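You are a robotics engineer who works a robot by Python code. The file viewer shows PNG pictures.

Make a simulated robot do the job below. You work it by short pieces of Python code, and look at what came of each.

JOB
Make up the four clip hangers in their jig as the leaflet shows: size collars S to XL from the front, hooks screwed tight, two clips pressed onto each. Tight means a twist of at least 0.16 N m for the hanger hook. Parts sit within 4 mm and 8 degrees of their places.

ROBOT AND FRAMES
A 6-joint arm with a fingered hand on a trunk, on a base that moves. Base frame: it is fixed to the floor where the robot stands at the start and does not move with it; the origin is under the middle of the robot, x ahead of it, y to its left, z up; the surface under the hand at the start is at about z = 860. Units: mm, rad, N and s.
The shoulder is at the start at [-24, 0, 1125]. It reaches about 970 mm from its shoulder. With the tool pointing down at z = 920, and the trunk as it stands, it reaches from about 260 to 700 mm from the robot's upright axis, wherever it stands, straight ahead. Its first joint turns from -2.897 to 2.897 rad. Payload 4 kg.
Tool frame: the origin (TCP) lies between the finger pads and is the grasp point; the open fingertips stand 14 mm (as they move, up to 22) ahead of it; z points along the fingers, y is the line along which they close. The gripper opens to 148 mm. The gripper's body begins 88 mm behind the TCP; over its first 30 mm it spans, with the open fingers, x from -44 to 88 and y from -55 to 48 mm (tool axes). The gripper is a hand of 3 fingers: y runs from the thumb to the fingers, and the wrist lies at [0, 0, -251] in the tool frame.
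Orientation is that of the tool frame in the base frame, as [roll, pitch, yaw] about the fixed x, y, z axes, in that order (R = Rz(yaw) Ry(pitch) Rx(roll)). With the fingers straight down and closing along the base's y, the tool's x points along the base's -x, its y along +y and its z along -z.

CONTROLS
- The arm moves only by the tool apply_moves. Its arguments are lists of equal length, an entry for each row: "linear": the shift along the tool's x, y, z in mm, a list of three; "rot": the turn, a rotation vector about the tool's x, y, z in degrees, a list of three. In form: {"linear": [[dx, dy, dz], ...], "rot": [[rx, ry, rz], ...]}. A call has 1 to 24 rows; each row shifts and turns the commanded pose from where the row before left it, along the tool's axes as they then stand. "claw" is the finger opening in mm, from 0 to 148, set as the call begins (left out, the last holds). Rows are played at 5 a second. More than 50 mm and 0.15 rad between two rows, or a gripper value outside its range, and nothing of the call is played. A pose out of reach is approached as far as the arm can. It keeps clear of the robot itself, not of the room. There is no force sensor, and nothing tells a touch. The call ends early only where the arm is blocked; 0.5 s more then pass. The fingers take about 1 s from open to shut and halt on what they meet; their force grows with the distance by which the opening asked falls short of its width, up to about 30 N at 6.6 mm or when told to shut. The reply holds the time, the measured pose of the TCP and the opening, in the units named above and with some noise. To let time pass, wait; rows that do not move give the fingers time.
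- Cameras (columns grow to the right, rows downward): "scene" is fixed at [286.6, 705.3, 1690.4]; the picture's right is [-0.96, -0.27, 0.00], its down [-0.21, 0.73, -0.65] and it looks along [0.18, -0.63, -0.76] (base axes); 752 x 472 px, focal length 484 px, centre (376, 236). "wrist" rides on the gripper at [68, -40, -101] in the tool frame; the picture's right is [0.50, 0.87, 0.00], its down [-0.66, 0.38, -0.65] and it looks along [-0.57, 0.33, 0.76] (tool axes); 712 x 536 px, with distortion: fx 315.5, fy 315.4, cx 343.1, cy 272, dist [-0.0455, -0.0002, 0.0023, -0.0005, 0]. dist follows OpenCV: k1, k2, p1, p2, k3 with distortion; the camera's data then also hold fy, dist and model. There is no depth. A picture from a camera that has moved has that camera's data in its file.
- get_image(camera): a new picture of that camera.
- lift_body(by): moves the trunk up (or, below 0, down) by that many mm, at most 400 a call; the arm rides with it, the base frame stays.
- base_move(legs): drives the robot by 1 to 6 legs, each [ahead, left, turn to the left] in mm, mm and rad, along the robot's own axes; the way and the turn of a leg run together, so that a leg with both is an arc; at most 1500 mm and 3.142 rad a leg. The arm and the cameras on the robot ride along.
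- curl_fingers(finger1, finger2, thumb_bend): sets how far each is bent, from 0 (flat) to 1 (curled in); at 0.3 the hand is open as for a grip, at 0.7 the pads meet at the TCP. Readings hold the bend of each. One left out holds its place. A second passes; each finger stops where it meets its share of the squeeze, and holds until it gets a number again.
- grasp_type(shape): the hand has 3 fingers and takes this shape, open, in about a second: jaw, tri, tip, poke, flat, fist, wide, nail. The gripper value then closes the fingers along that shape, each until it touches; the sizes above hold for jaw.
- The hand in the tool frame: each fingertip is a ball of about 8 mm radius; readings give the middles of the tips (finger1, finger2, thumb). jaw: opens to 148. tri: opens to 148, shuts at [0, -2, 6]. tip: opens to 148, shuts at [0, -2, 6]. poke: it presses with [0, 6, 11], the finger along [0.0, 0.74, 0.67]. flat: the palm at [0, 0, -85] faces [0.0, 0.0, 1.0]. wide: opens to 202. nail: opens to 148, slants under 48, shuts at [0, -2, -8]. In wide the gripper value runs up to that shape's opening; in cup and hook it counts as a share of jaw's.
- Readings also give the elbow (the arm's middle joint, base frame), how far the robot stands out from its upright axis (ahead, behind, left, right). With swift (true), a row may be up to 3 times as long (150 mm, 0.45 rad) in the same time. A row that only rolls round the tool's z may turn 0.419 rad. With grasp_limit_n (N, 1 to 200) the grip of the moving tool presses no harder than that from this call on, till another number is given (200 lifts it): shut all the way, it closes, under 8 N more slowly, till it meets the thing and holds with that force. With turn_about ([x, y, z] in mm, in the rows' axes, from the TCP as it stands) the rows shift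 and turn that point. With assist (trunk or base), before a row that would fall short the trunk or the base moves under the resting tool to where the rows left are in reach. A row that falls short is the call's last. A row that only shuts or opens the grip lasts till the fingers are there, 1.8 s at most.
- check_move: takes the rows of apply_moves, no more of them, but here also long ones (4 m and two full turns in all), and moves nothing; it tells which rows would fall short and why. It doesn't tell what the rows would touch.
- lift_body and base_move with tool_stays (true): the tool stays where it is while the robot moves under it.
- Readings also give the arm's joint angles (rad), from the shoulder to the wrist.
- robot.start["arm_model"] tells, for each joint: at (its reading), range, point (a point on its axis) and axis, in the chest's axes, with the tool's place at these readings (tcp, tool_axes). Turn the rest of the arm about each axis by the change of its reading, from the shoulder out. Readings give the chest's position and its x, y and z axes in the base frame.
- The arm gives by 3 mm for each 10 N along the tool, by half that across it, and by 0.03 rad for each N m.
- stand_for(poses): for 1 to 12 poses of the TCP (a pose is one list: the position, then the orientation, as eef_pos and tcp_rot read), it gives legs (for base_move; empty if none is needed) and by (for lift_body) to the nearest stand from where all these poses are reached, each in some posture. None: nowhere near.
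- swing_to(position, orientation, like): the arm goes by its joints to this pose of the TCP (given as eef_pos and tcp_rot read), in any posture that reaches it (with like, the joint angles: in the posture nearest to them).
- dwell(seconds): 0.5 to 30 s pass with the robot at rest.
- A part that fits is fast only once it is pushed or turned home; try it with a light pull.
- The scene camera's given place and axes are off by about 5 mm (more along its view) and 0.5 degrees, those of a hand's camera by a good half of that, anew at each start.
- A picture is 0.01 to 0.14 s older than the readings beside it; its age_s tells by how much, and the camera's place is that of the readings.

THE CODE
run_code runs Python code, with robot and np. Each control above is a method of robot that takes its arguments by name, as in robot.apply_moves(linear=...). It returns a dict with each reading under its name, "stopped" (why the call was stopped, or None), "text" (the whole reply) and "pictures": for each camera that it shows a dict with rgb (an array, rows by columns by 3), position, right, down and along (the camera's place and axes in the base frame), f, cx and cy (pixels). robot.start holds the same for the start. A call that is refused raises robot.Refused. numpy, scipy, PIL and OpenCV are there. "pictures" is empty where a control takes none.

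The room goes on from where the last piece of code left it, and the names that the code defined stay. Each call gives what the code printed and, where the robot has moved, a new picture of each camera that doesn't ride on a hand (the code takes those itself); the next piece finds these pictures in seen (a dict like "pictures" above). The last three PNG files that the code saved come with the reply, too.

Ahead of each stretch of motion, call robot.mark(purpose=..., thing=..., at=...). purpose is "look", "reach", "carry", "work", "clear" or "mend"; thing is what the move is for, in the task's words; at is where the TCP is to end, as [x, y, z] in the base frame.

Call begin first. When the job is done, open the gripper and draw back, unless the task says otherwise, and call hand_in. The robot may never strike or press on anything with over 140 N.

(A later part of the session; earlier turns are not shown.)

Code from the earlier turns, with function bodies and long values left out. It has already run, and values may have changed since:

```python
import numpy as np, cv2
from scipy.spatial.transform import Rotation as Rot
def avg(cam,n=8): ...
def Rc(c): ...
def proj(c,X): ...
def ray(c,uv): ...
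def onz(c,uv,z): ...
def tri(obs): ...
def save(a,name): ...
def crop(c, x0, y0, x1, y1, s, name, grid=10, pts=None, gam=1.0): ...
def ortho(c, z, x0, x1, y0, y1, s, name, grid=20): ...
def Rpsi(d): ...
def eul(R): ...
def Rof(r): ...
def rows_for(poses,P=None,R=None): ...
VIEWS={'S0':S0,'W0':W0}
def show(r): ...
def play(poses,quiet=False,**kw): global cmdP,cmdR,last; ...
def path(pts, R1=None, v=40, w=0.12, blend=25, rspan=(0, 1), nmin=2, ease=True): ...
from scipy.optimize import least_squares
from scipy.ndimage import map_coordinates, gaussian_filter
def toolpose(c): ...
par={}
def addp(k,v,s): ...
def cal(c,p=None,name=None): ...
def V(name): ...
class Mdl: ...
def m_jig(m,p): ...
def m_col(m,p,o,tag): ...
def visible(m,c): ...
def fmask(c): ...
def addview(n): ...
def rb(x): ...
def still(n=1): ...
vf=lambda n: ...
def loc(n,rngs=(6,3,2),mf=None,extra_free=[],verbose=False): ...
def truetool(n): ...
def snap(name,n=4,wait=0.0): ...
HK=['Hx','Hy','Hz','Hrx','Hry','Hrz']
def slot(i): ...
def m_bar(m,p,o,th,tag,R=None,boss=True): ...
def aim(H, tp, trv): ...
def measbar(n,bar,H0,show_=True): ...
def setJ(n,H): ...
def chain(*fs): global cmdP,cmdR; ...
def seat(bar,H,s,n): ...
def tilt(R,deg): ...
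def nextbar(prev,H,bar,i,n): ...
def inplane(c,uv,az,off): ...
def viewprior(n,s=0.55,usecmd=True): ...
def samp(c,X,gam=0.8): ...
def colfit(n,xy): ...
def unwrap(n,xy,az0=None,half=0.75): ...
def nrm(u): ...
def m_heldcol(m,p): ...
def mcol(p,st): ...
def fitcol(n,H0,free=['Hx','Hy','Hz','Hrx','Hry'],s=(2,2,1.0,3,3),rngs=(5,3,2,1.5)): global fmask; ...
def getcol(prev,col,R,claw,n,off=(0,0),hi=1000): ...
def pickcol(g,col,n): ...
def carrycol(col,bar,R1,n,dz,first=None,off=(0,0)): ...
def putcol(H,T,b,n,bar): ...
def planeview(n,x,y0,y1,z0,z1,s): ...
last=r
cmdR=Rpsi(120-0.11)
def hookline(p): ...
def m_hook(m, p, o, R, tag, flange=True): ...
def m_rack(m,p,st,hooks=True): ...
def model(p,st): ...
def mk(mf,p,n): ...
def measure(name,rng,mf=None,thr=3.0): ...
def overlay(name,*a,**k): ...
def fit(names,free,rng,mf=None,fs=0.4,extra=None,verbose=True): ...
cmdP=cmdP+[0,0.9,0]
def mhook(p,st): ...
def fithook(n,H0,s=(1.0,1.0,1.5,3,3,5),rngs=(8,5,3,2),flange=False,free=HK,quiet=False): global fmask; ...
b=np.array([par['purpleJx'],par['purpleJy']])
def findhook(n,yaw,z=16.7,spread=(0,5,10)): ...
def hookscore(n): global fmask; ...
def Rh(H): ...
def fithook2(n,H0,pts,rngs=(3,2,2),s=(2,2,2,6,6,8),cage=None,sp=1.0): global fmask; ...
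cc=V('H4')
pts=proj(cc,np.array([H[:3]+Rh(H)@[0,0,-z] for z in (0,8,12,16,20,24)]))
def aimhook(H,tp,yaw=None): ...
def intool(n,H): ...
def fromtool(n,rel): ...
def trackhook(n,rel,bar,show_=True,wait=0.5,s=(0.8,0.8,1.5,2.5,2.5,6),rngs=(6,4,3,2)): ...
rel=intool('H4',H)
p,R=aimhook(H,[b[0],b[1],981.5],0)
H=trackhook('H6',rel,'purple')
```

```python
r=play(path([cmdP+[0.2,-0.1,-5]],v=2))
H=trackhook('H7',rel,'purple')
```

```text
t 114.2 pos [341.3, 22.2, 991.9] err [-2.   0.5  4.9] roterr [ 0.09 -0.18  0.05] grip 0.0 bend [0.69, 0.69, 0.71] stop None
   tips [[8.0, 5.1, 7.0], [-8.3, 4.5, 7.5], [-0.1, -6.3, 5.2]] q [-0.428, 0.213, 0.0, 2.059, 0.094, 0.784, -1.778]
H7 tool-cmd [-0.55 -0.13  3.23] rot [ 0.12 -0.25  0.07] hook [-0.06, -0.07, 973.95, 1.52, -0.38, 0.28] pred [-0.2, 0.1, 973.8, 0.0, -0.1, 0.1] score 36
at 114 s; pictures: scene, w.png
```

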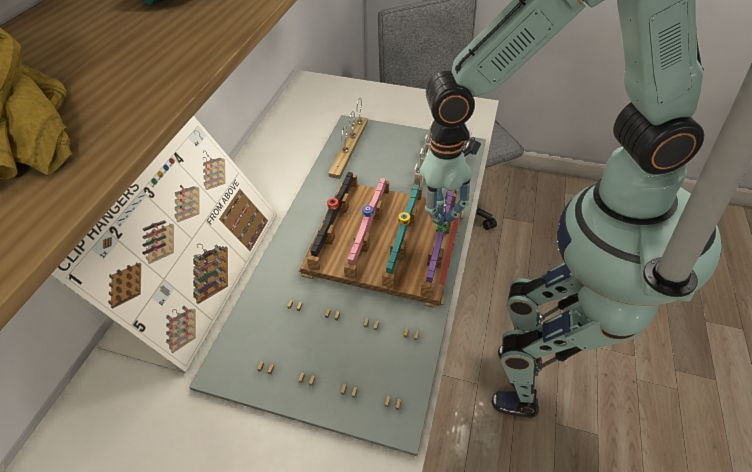

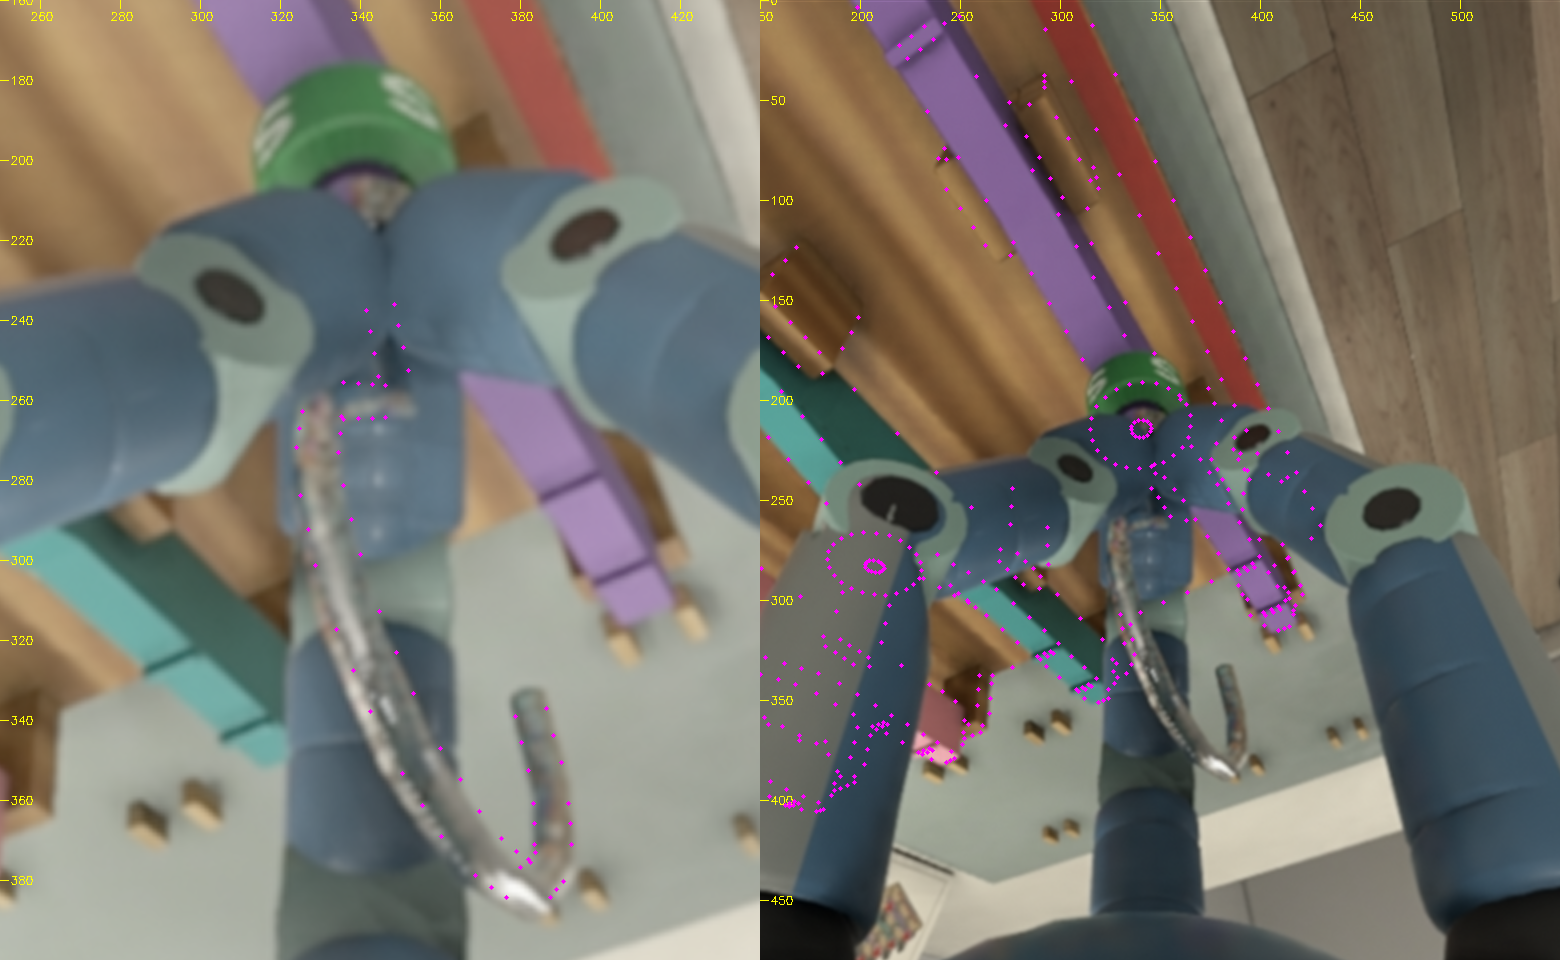

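```python
def spin(ctr,deg,dz=0,w=0.14,lev=0,ease=True):
    # turn about the upright axis through ctr; lev: share of the tool's lean taken out about the fingertips
    n=int(np.ceil(abs(np.radians(deg))/w))+ (2 if ease else 0)
    while True:
        wt=np.array([min(1,(k+0.7)/1.8,(n-k-0.3)/1.8) for k in range(n)]) if ease else np.ones(n); u=np.cumsum(wt)/wt.sum()
        if np.diff(np.r_[0,u]).max()*abs(np.radians(deg))<=w: break
        n+=1
    z=-cmdR[:,2]; rv=np.cross(z,[0,0,1]); rv=rv/max(np.linalg.norm(rv),1e-9)*np.arccos(np.clip(z[2],-1,1)); piv=cmdP+cmdR@[0,0,6.5]; c3=np.r_[ctr,0]; out=[]
    for a in u:
        Dl=Rot.from_rotvec(rv*lev*a).as_matrix(); Z=Rot.from_euler('z',deg*a,degrees=True).as_matrix()
        out.append((c3+Z@(piv+Dl@(cmdP-piv)-c3)+[0,0,dz*a],Z@Dl@cmdR))
    return out
robot.mark(purpose='work',thing='hanger hook',at=cmdP.tolist())
ctr=b+[0.3,0]
r=play(spin(ctr,-120,dz=0.5))
H=trackhook('H8',rel,'purple')
```

```text
t 118.0 pos [339.1, 23.3, 990.8] err [ 0.3 -0.2  3.3] roterr [-0.01 -0.27  0.17] grip 0.0 bend [0.69, 0.69, 0.71] stop None
   tips [[8.0, 5.1, 7.0], [-8.7, 5.4, 5.5], [0.3, -5.7, 5.0]] q [-0.541, 0.136, 0.0, 2.192, -0.204, 0.59, 0.654]
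H8 tool-cmd [-0.21 -0.14  2.12] rot [-0.03 -0.24  0.12] hook [0.81, 0.17, 972.95, 1.61, 1.59, -117.5] pred [0.4, -0.2, 973.2, 0.1, -0.3, -119.8] score 31
at 118 s; pictures: scene, w.png
```

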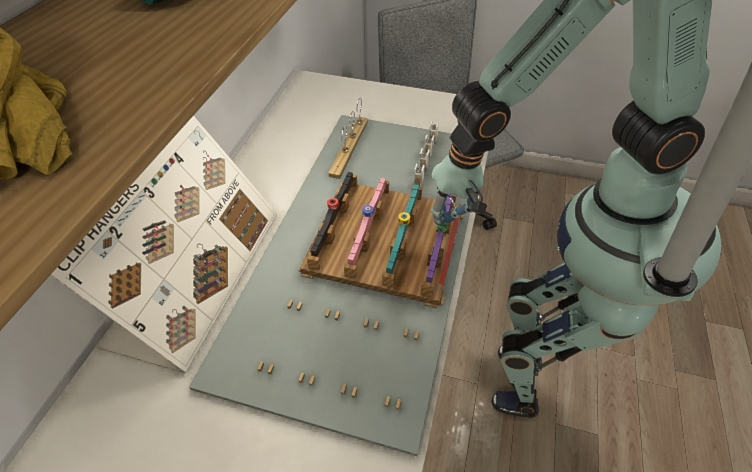

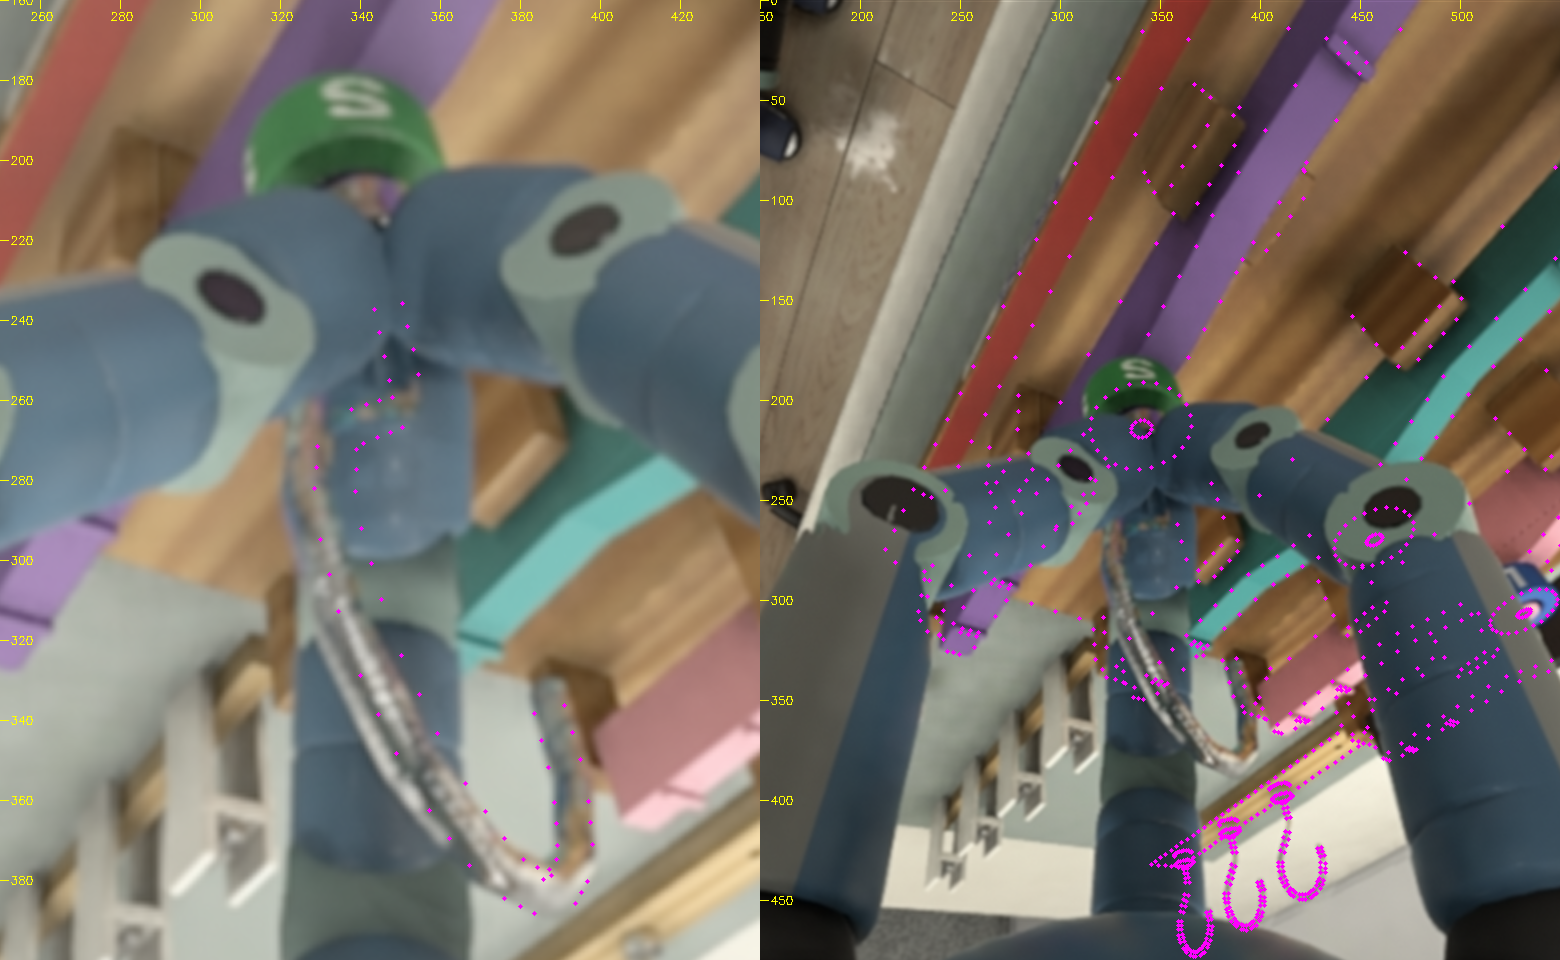

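```python
H=fithook2('H8',np.array([341.5,23.8,973.2,0,0,-113]),{1:(351,260.5),2:(326.5,261),10:(387,329.5),7:(382,382)},cage=np.array([0,2.2,6.5])); rel=intool('H8',H)
print(last['text'].split('joints allow')[-1][:60])
r=play(spin(ctr,-128,dz=-0.5))
H=trackhook('H9',rel,'purple')
```

```text
points only [342.27, 24.29, 973.19, 0.03, -2.6, -113.71]
hook [342.25, 24.16, 973.25, -0.28, -2.32, -113.98] sd [0.43 0.39 0.33 0.48 0.54 0.35] res [ 0.3 -0.6  0.4  0.9 -0.3  1.5  1.7 -1.   0.8  0.2  0.2] stem at tips [0.63 2.4  6.75]
 a turn about the tool's z of: [2.269, -3.665]
trunk travel 
t 121.8 pos [343.0, 26.0, 990.3] err [ 0.  -0.2  3.3] roterr [-0.02 -0.17  0.35] grip 0.0 bend [0.69, 0.69, 0.71] stop None
   tips [[8.0, 5.1, 7.0], [-6.9, 5.6, 6.1], [0.3, -5.7, 5.0]] q [-0.557, 0.265, 0.0, 1.988, -0.18, 0.89, 2.866]
H9 tool-cmd [-0.16 -0.04  2.74] rot [ 0.03 -0.24  0.43] hook [0.09, -1.13, 973.73, -1.18, 1.19, 119.39] pred [0.1, -1.0, 973.3, -1.5, 1.2, 118.3] score 46
at 122 s; pictures: scene, w.png
```

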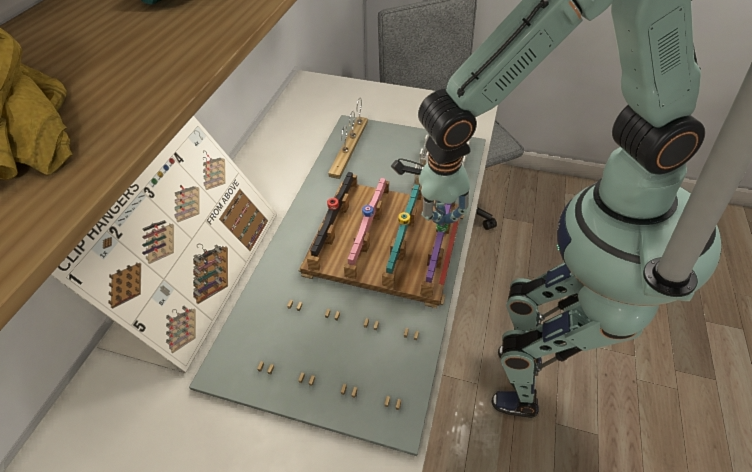

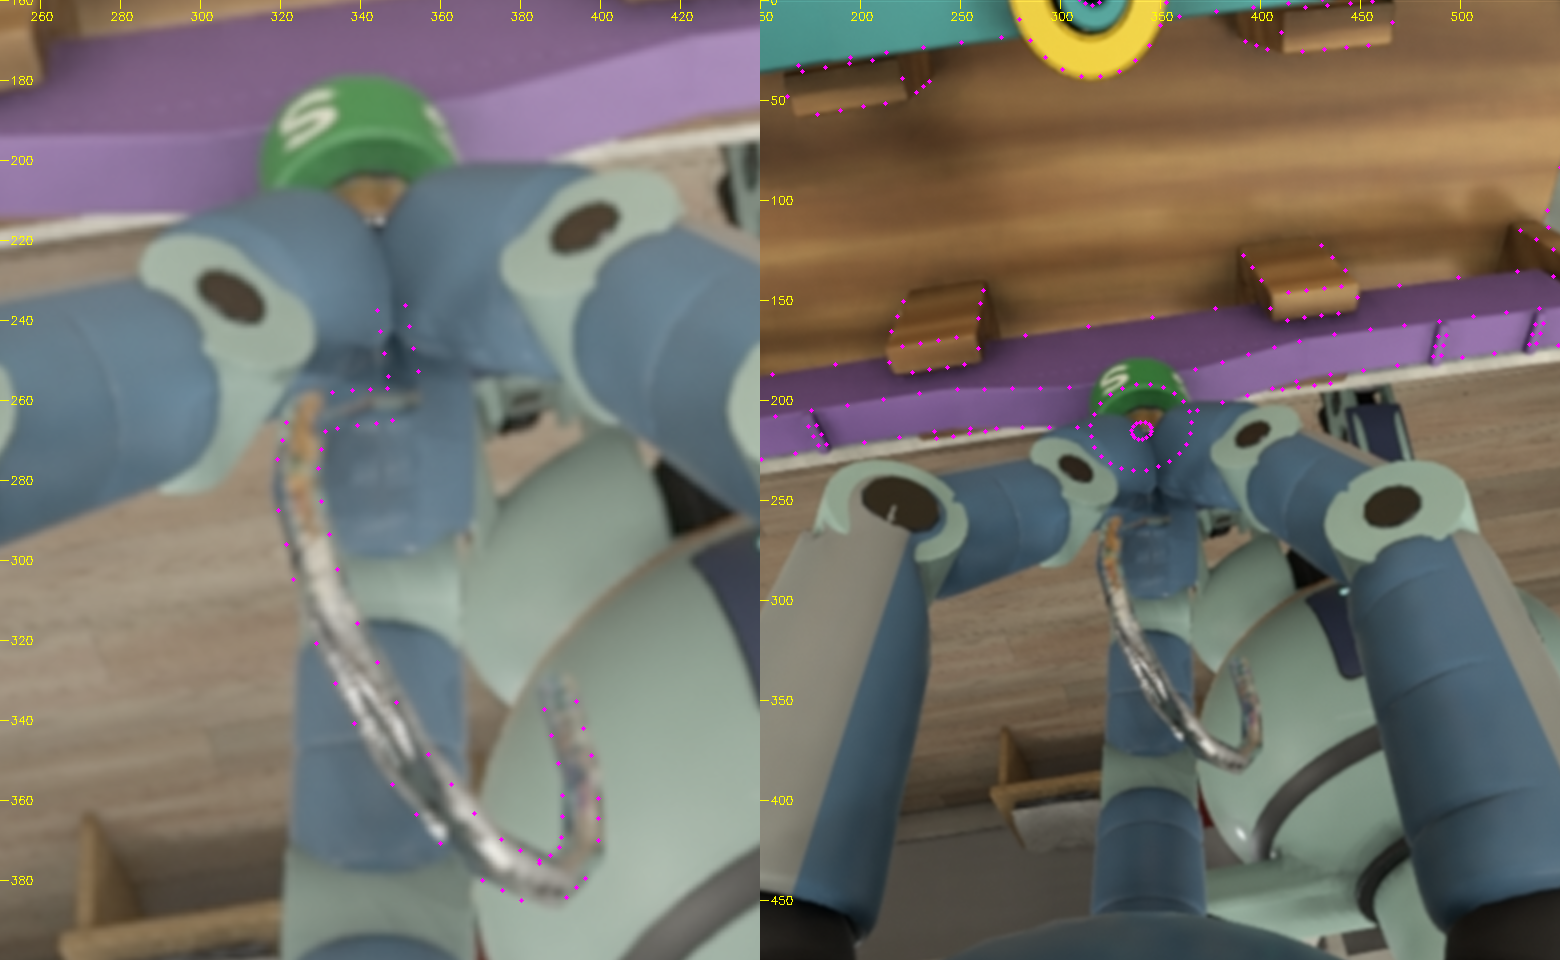

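```python
rel=intool('H9',H); z0=cmdP[2]
r=play(path([cmdP+[0,0,6]],v=2.5))
H=trackhook('H10',rel,'purple')
```

```text
t 122.8 pos [342.5, 25.2, 993.9] err [-0.5 -1.   0.9] roterr [-0.02 -0.17  0.24] grip 0.0 bend [0.69, 0.69, 0.71] stop None
   tips [[8.0, 5.1, 7.0], [-8.6, 5.2, 5.6], [0.3, -5.7, 5.0]] q [-0.557, 0.257, 0.0, 1.99, -0.176, 0.895, 2.864]
H10 tool-cmd [-0.48  0.02 -0.16] rot [-0.03 -0.28  0.22] hook [-0.23, -1.25, 976.86, -1.55, 1.02, 118.74] pred [-0.2, -1.1, 976.8, -1.2, 1.2, 119.2] score 49
at 123 s; pictures: scene, w.png
```

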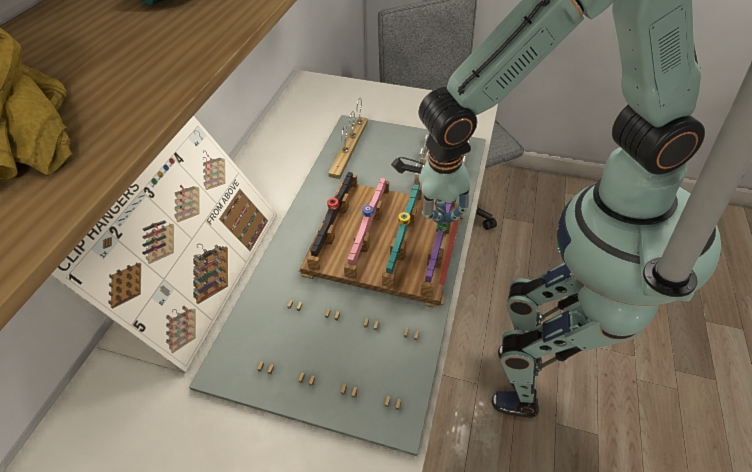

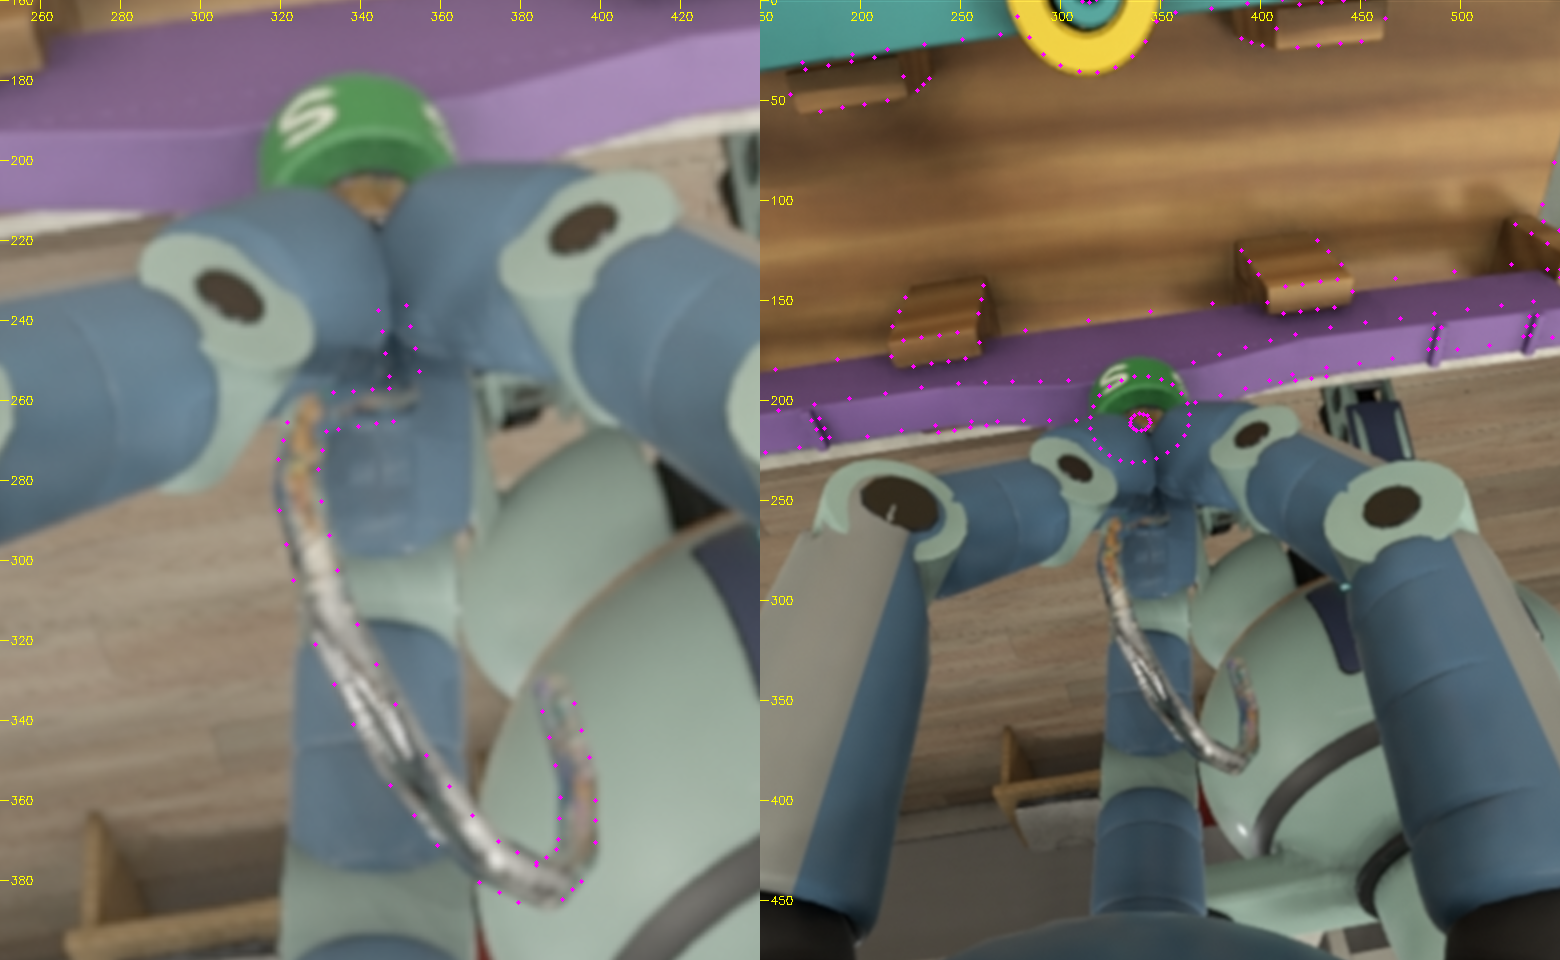

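```python
def psi_of(R): return np.degrees(np.arctan2(R[1,1],R[0,1]))
def roll(deg,dz=0,w=0.40):
    n=max(2,int(np.ceil(abs(np.radians(deg))/w)))
    while True:
        wt=np.array([min(1,(k+0.9)/1.7,(n-k-0.2)/1.7) for k in range(n)]); u=np.cumsum(wt)/wt.sum()
        if np.diff(np.r_[0,u]).max()*abs(np.radians(deg))<=w: break
        n+=1
    return [(cmdP+[0,0,dz*a],cmdR@Rot.from_euler('z',-deg*a,degrees=True).as_matrix()) for a in u]
r=play(path([cmdP+[0,0,-3]],v=2),quiet=True)
PSI=psi_of(cmdR); print(PSI)
ax=np.array([b[0]+0.25,b[1],990.6])
pp=chain(lambda:still(1),lambda:path([ax],Rpsi(PSI+8),v=3,w=0.08,nmin=3),lambda:roll(196-(PSI+8)))
l,ro=rows_for(pp); print(len(pp),robot.check_move(linear=l,rot=ro)['text'][:200])
r=play(pp,claw=24); PSI=196
c=snap('H11',8,0.4); loc('H11'); T,R=truetool('H11'); print(T-cmdP)
H=fithook('H11',[b[0],b[1],973.3,0,0,119],flange=True,s=(1,1,1.5,2,2,6))
save(np.hstack([overlay('H11',(250,160,440,400),4,None,mf=mhook,gam=0.7),crop(c,305,175,385,255,12,None,gam=0.7)]),'w.png')
```

```text
-125.89359206110235
20 every row is in reach
fingertips at the last pose, as now bent (base frame): [[339.0, 15.0, 984.0], [334.0, 30.0, 985.0], [347.0, 25.0, 986.0]]
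t 128.6 pos [341.6, 24.9, 991.0] err [0.1 1.1 0.4] roterr [-0.1  -0.06  0.15] grip 25.2 bend [0.63, 0.64, 0.63] stop None
   tips [[16.3, 11.1, 5.9], [-18.3, 10.3, 5.9], [0.3, -21.1, 5.8]] q [-0.511, 0.197, 0.0, 2.082, -0.099, 0.749, -2.845]
[ 0.20299969  0.33708894 -0.21622162]
H11 hook [341.78, 23.77, 973.34, -0.31, 0.26, 122.11] in tool [ 0.36  0.07 17.04] sd [0.19 0.19 0.29 0.25 0.27 0.68] n 97
at 129 s; pictures: scene, w.png
```

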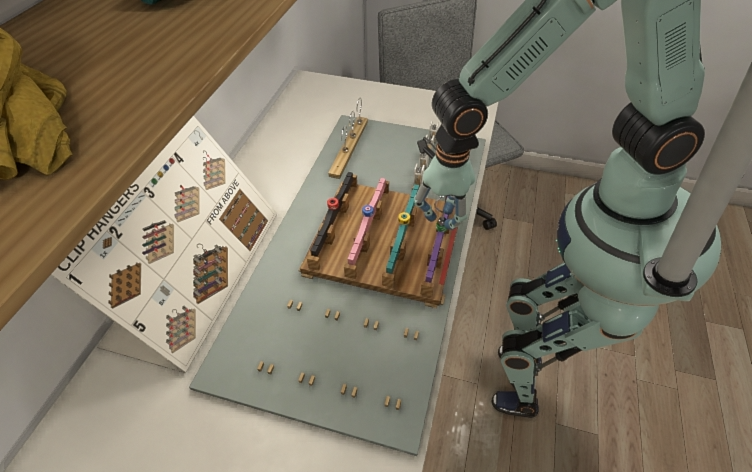

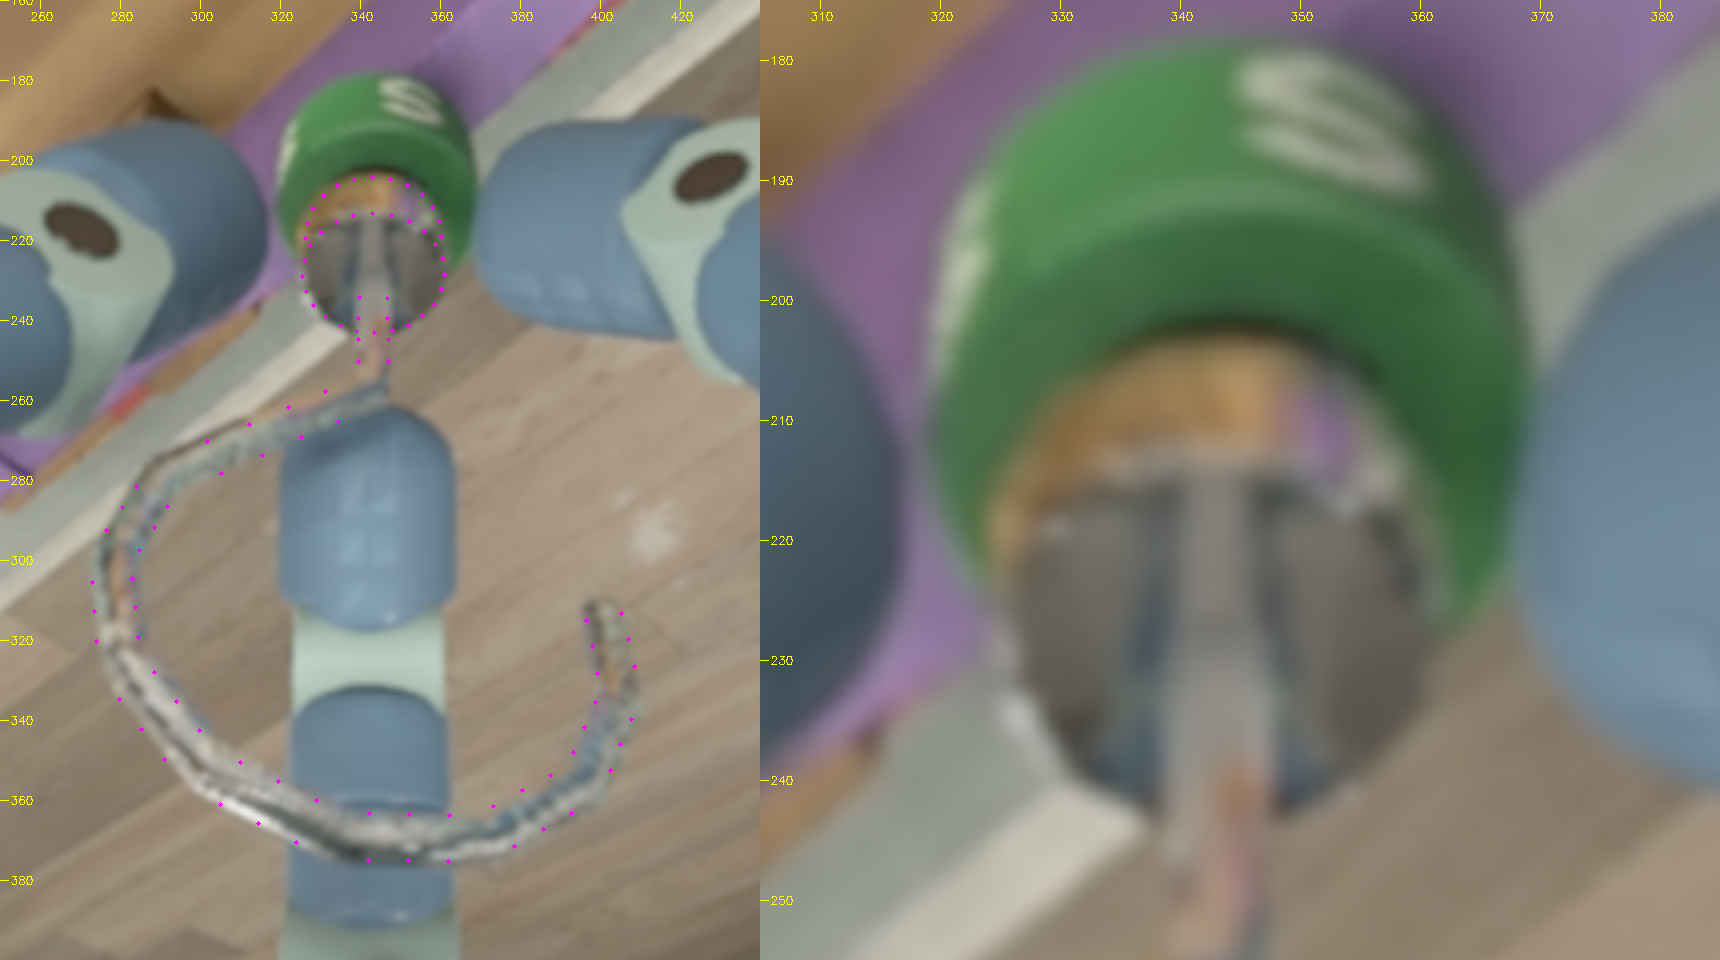

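```python
def wrap(a): return (a+180)%360-180
def stroke(deg,dz,lim=14):
    global PSI
    play(still(1),claw=0,grasp_limit_n=lim,quiet=True)
    r=play(roll(-deg,dz,w=0.36)); PSI-=deg; return r
rel=intool('H11',H)
r=stroke(328,-1.5)
H=trackhook('H12',rel,'purple',s=(0.8,0.8,1.5,2.5,2.5,10),rngs=(10,6,4,3,2))
```

```text
t 133.9 pos [340.5, 23.0, 990.6] err [-1.  -0.8  1.5] roterr [-0.11  0.02  0.12] grip 0.3 bend [0.69, 0.69, 0.7] stop None
   tips [[7.8, 2.2, 7.5], [-7.2, 5.9, 6.9], [0.3, -8.4, 4.3]] q [-0.51, 0.199, 0.0, 2.084, -0.098, 0.747, 2.876]
H12 tool-cmd [-0.4  -0.67  0.47] rot [-0.04  0.    0.17] hook [0.77, -1.4, 973.4, -1.47, 1.65, 161.82] pred [0.1, -1.0, 972.5, -0.4, 0.2, 154.2] score 36
at 134 s; pictures: scene, w.png
```

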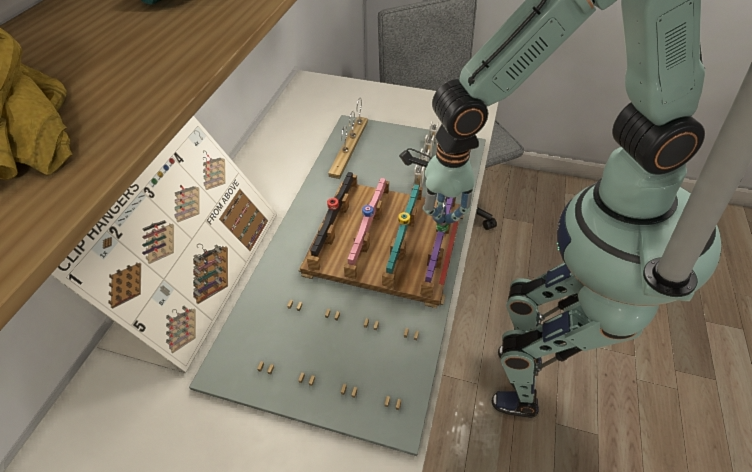

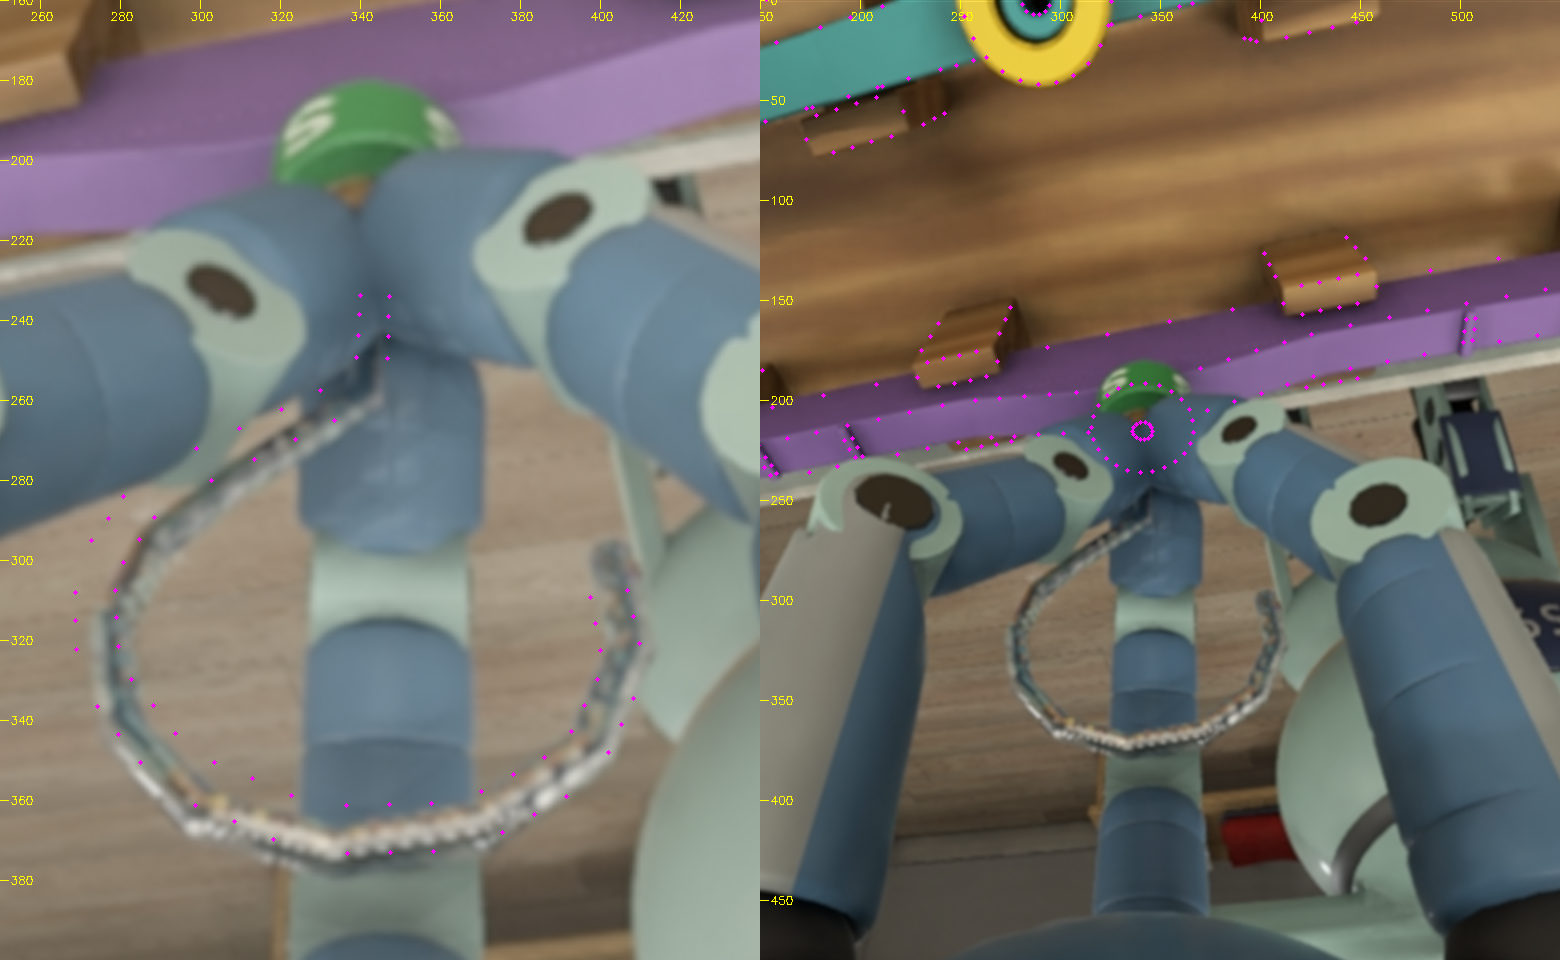

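```python
def yawscan(n,bar,z,flange,yaws=np.arange(-180,180,6),quiet=False):
    b=np.array([par[bar+'Jx'],par[bar+'Jy']]); sc=[]; VIEWS[n]['st']['_fl']=False
    c=V(n); G=cv2.GaussianBlur(c['rgb'].astype(np.float32),(0,0),1.0); gx=cv2.Sobel(G,cv2.CV_32F,1,0)/8; gy=cv2.Sobel(G,cv2.CV_32F,0,1)/8; E=np.minimum(np.sqrt((gx**2+gy**2).sum(2)/3),12); E=cv2.GaussianBlur(E,(0,0),2.0)
    L=hookline(par)[1:]; Ls=np.vstack([a+(b_-a)*t for a,b_ in zip(L[:-1],L[1:]) for t in np.arange(0,1,0.2)])
    for y in yaws:
        uv=proj(c,Ls@Rot.from_euler('z',y,degrees=True).as_matrix().T+[b[0],b[1],z]); sc.append(np.sqrt(map_coordinates(E,[uv[:,1],uv[:,0]],order=1)).mean())
    best=None
    for j in np.argsort(sc)[::-1][:4]:
        H=fithook(n,[b[0],b[1],z,0,0,yaws[j]],flange=flange,s=(0.8,0.8,1.5,1.5,1.5,8),rngs=(6,4,3,2),quiet=True); s_=hookscore(n)
        if best is None or s_>best[0]: best=(s_,H)
    H=best[1]; par.update(zip(HK,H))
    if not quiet: print(n,'score',round(best[0]),'hook',np.r_[H[:2]-b,H[2:]].round(2).tolist())
    return H
def look(n,bar,z,flange,wait=0.3,**k):
    c=snap(n,6,wait); loc(n,(4,2)); T,R=truetool(n); print('tool-cmd',(T-cmdP).round(2),'rot',np.degrees(Rot.from_matrix(R@cmdR.T).as_rotvec()).round(2))
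    H=yawscan(n,bar,z,flange,**k)
    save(np.hstack([overlay(n,(250,160,440,400),4,None,mf=mhook,gam=0.7),crop(c,305,175,385,255,12,None,gam=0.7)]),'w.png'); return H
def back(to,dz=0,claw=24):
    global PSI
    r=play(still(1)+roll(to-PSI,dz),claw=claw,quiet=True); PSI=to; return r
H12=yawscan('H12','purple',972.5,False)
back(196,0.3)
H=look('H13','purple',972.5,True)
```

```text
H12 score 45 hook [0.02, 0.34, 972.31, 0.04, -1.77, 171.67]
tool-cmd [ 0.32 -0.01 -1.69] rot [0.13 0.11 0.21]
H13 score 79 hook [0.05, -0.3, 971.67, -0.19, -0.51, -187.01]
at 138 s; pictures: scene, w.png
```

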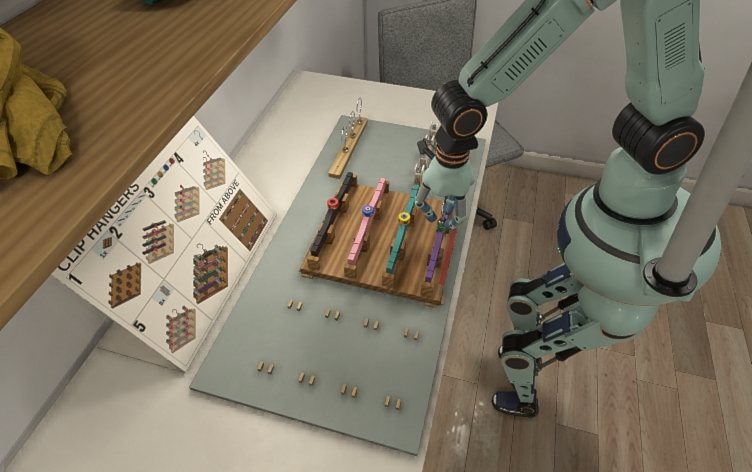

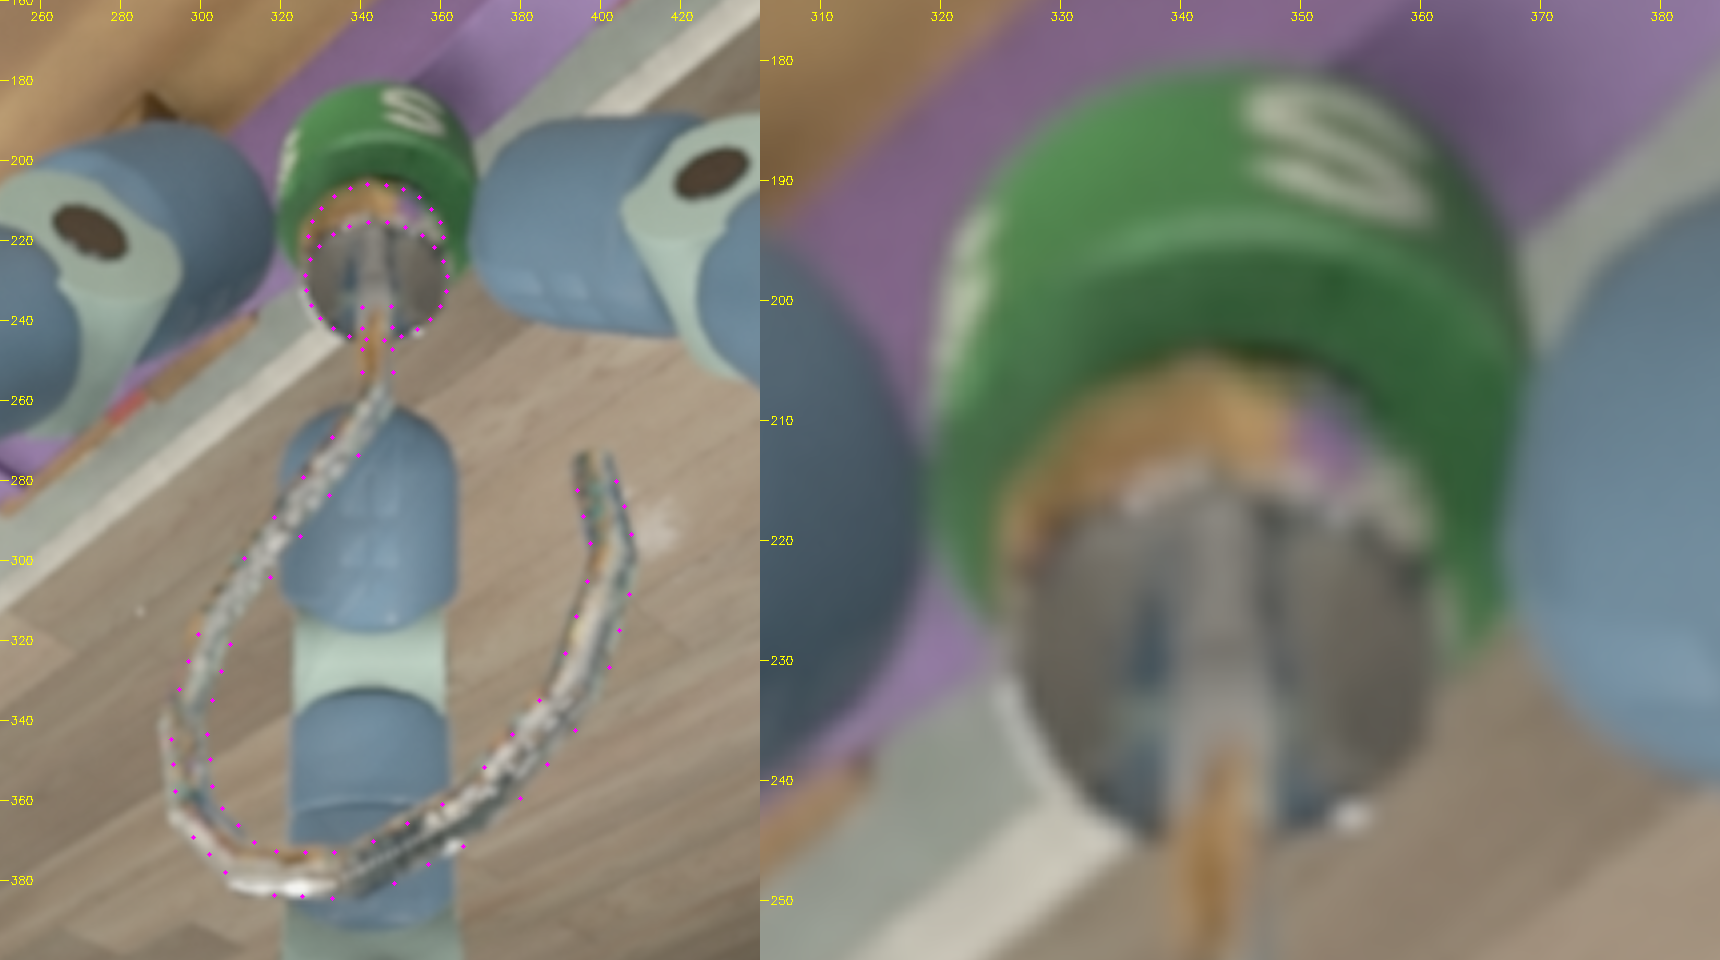

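```python
r=stroke(328,-0.8,lim=18)
H=look('H14','purple',971,False)
```

```text
t 143.7 pos [342.0, 23.1, 989.5] err [ 0.5 -0.7  0.9] roterr [-0.03  0.18  0.  ] grip 0.0 bend [0.69, 0.69, 0.7] stop None
   tips [[9.0, 3.5, 7.5], [-8.3, 5.8, 6.0], [0.9, -6.8, 4.2]] q [-0.51, 0.202, 0.0, 2.082, -0.093, 0.747, 2.875]
tool-cmd [-0.35  0.06 -0.67] rot [0.02 0.11 0.15]
H14 score 43 hook [-0.25, -0.17, 971.78, 0.69, -0.6, -144.39]
at 144 s; pictures: scene, w.png
```

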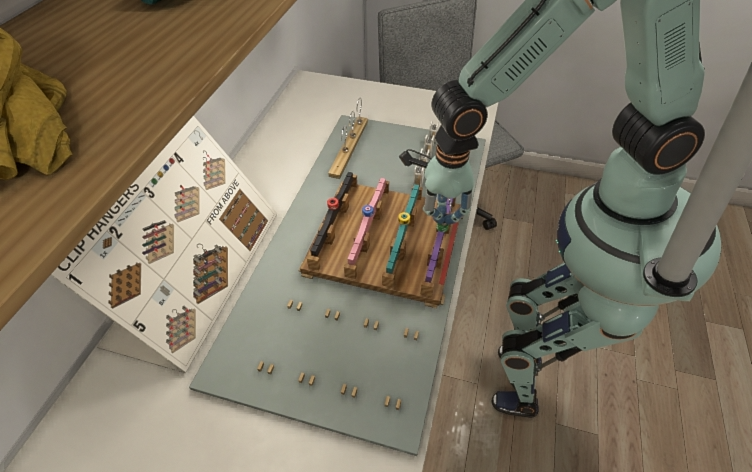

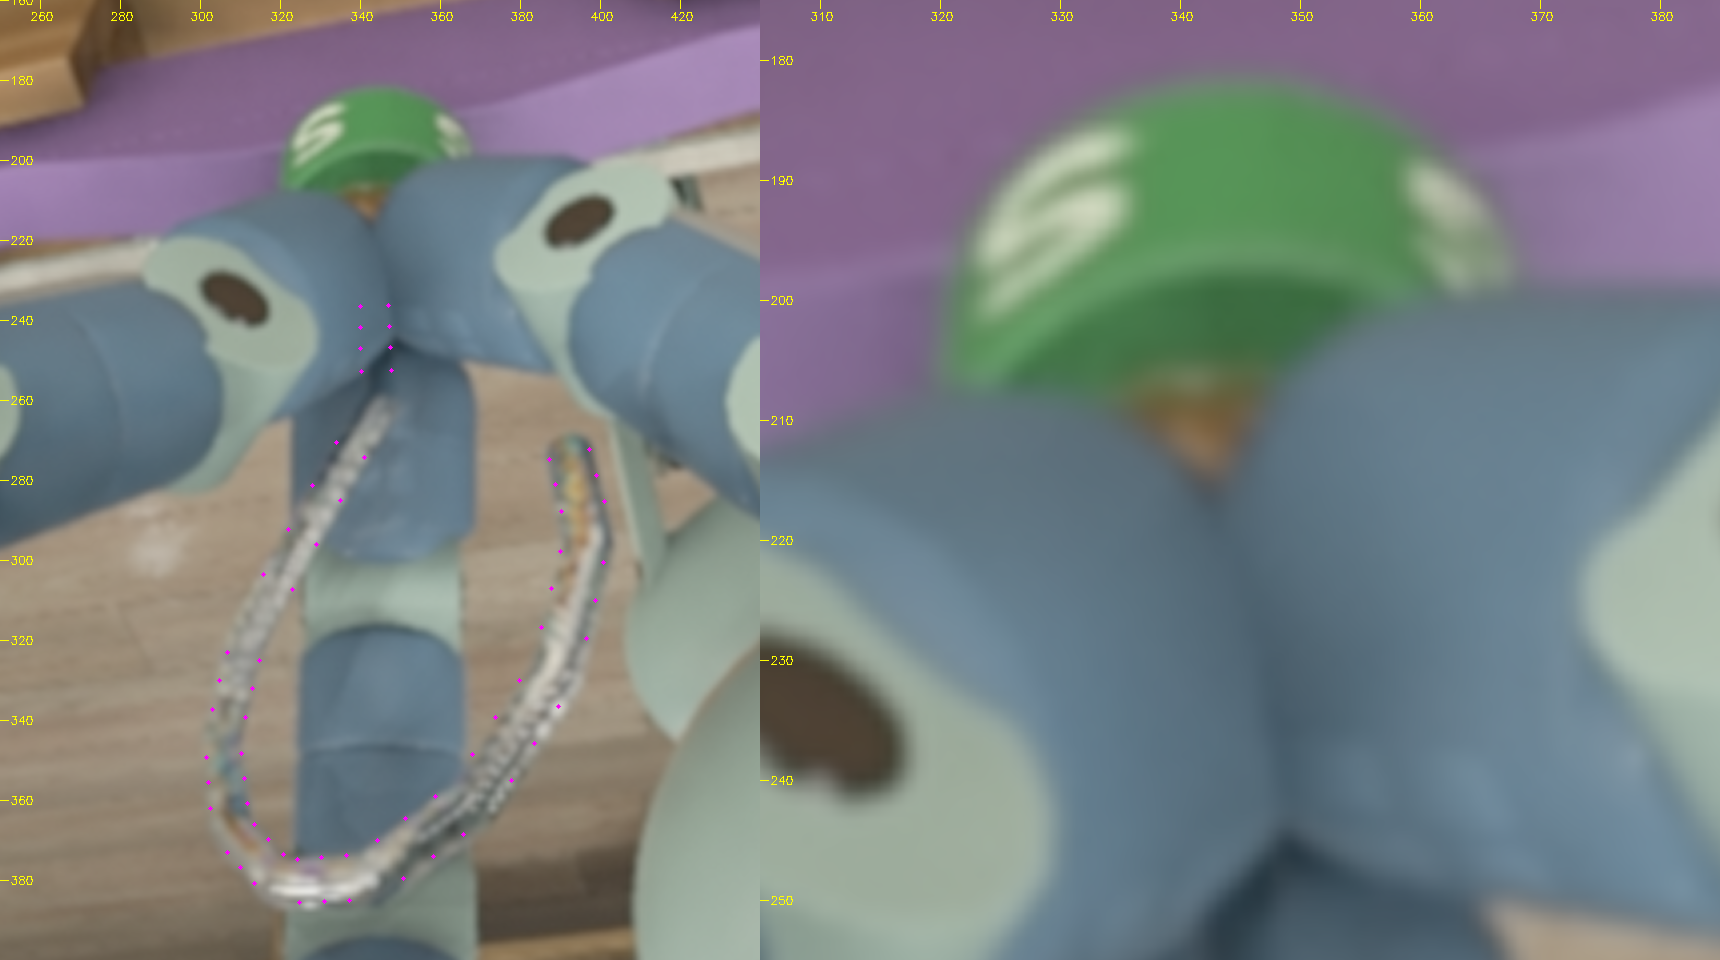

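```python
def stroke(deg,dz,lim=18):
    global PSI
    play(still(1),claw=0,grasp_limit_n=lim,quiet=True)
    r=play(roll(-deg,dz,w=0.41),quiet=True); PSI-=deg; return r
TOT=-864.4; yaw=H[5]; zf=971.8
for i in range(2):
    back(196,0); stroke(328,-0.75); zf-=0.75
    H=look('H%d'%(15+i),'purple',zf,False); slip=(H[5]-yaw+328+20)%360-20; TOT+=-328+slip; yaw=H[5]; print('slip',round(slip),'total',round(TOT),'tips',last['fingertips'])
    if slip>35: break
```

```text
tool-cmd [-0.79 -0.22 -1.69] rot [-0.08  0.02 -0.04]
H15 score 32 hook [-0.17, -0.26, 971.24, 0.04, -0.3, -97.67]
slip 15 total -1178 tips [[8.5, 3.1, 6.1], [-7.1, 7.1, 6.5], [-0.2, -4.3, 5.0]]
tool-cmd [-1.39 -0.3  -1.17] rot [-0.24 -0.09 -0.04]
H16 score 43 hook [-0.2, -0.1, 970.51, 0.41, -0.12, -46.56]
slip 19 total -1487 tips [[10.3, 2.1, 7.2], [-6.7, 5.6, 6.8], [0.1, -6.6, 4.3]]
at 163 s; pictures: scene, w.png
```

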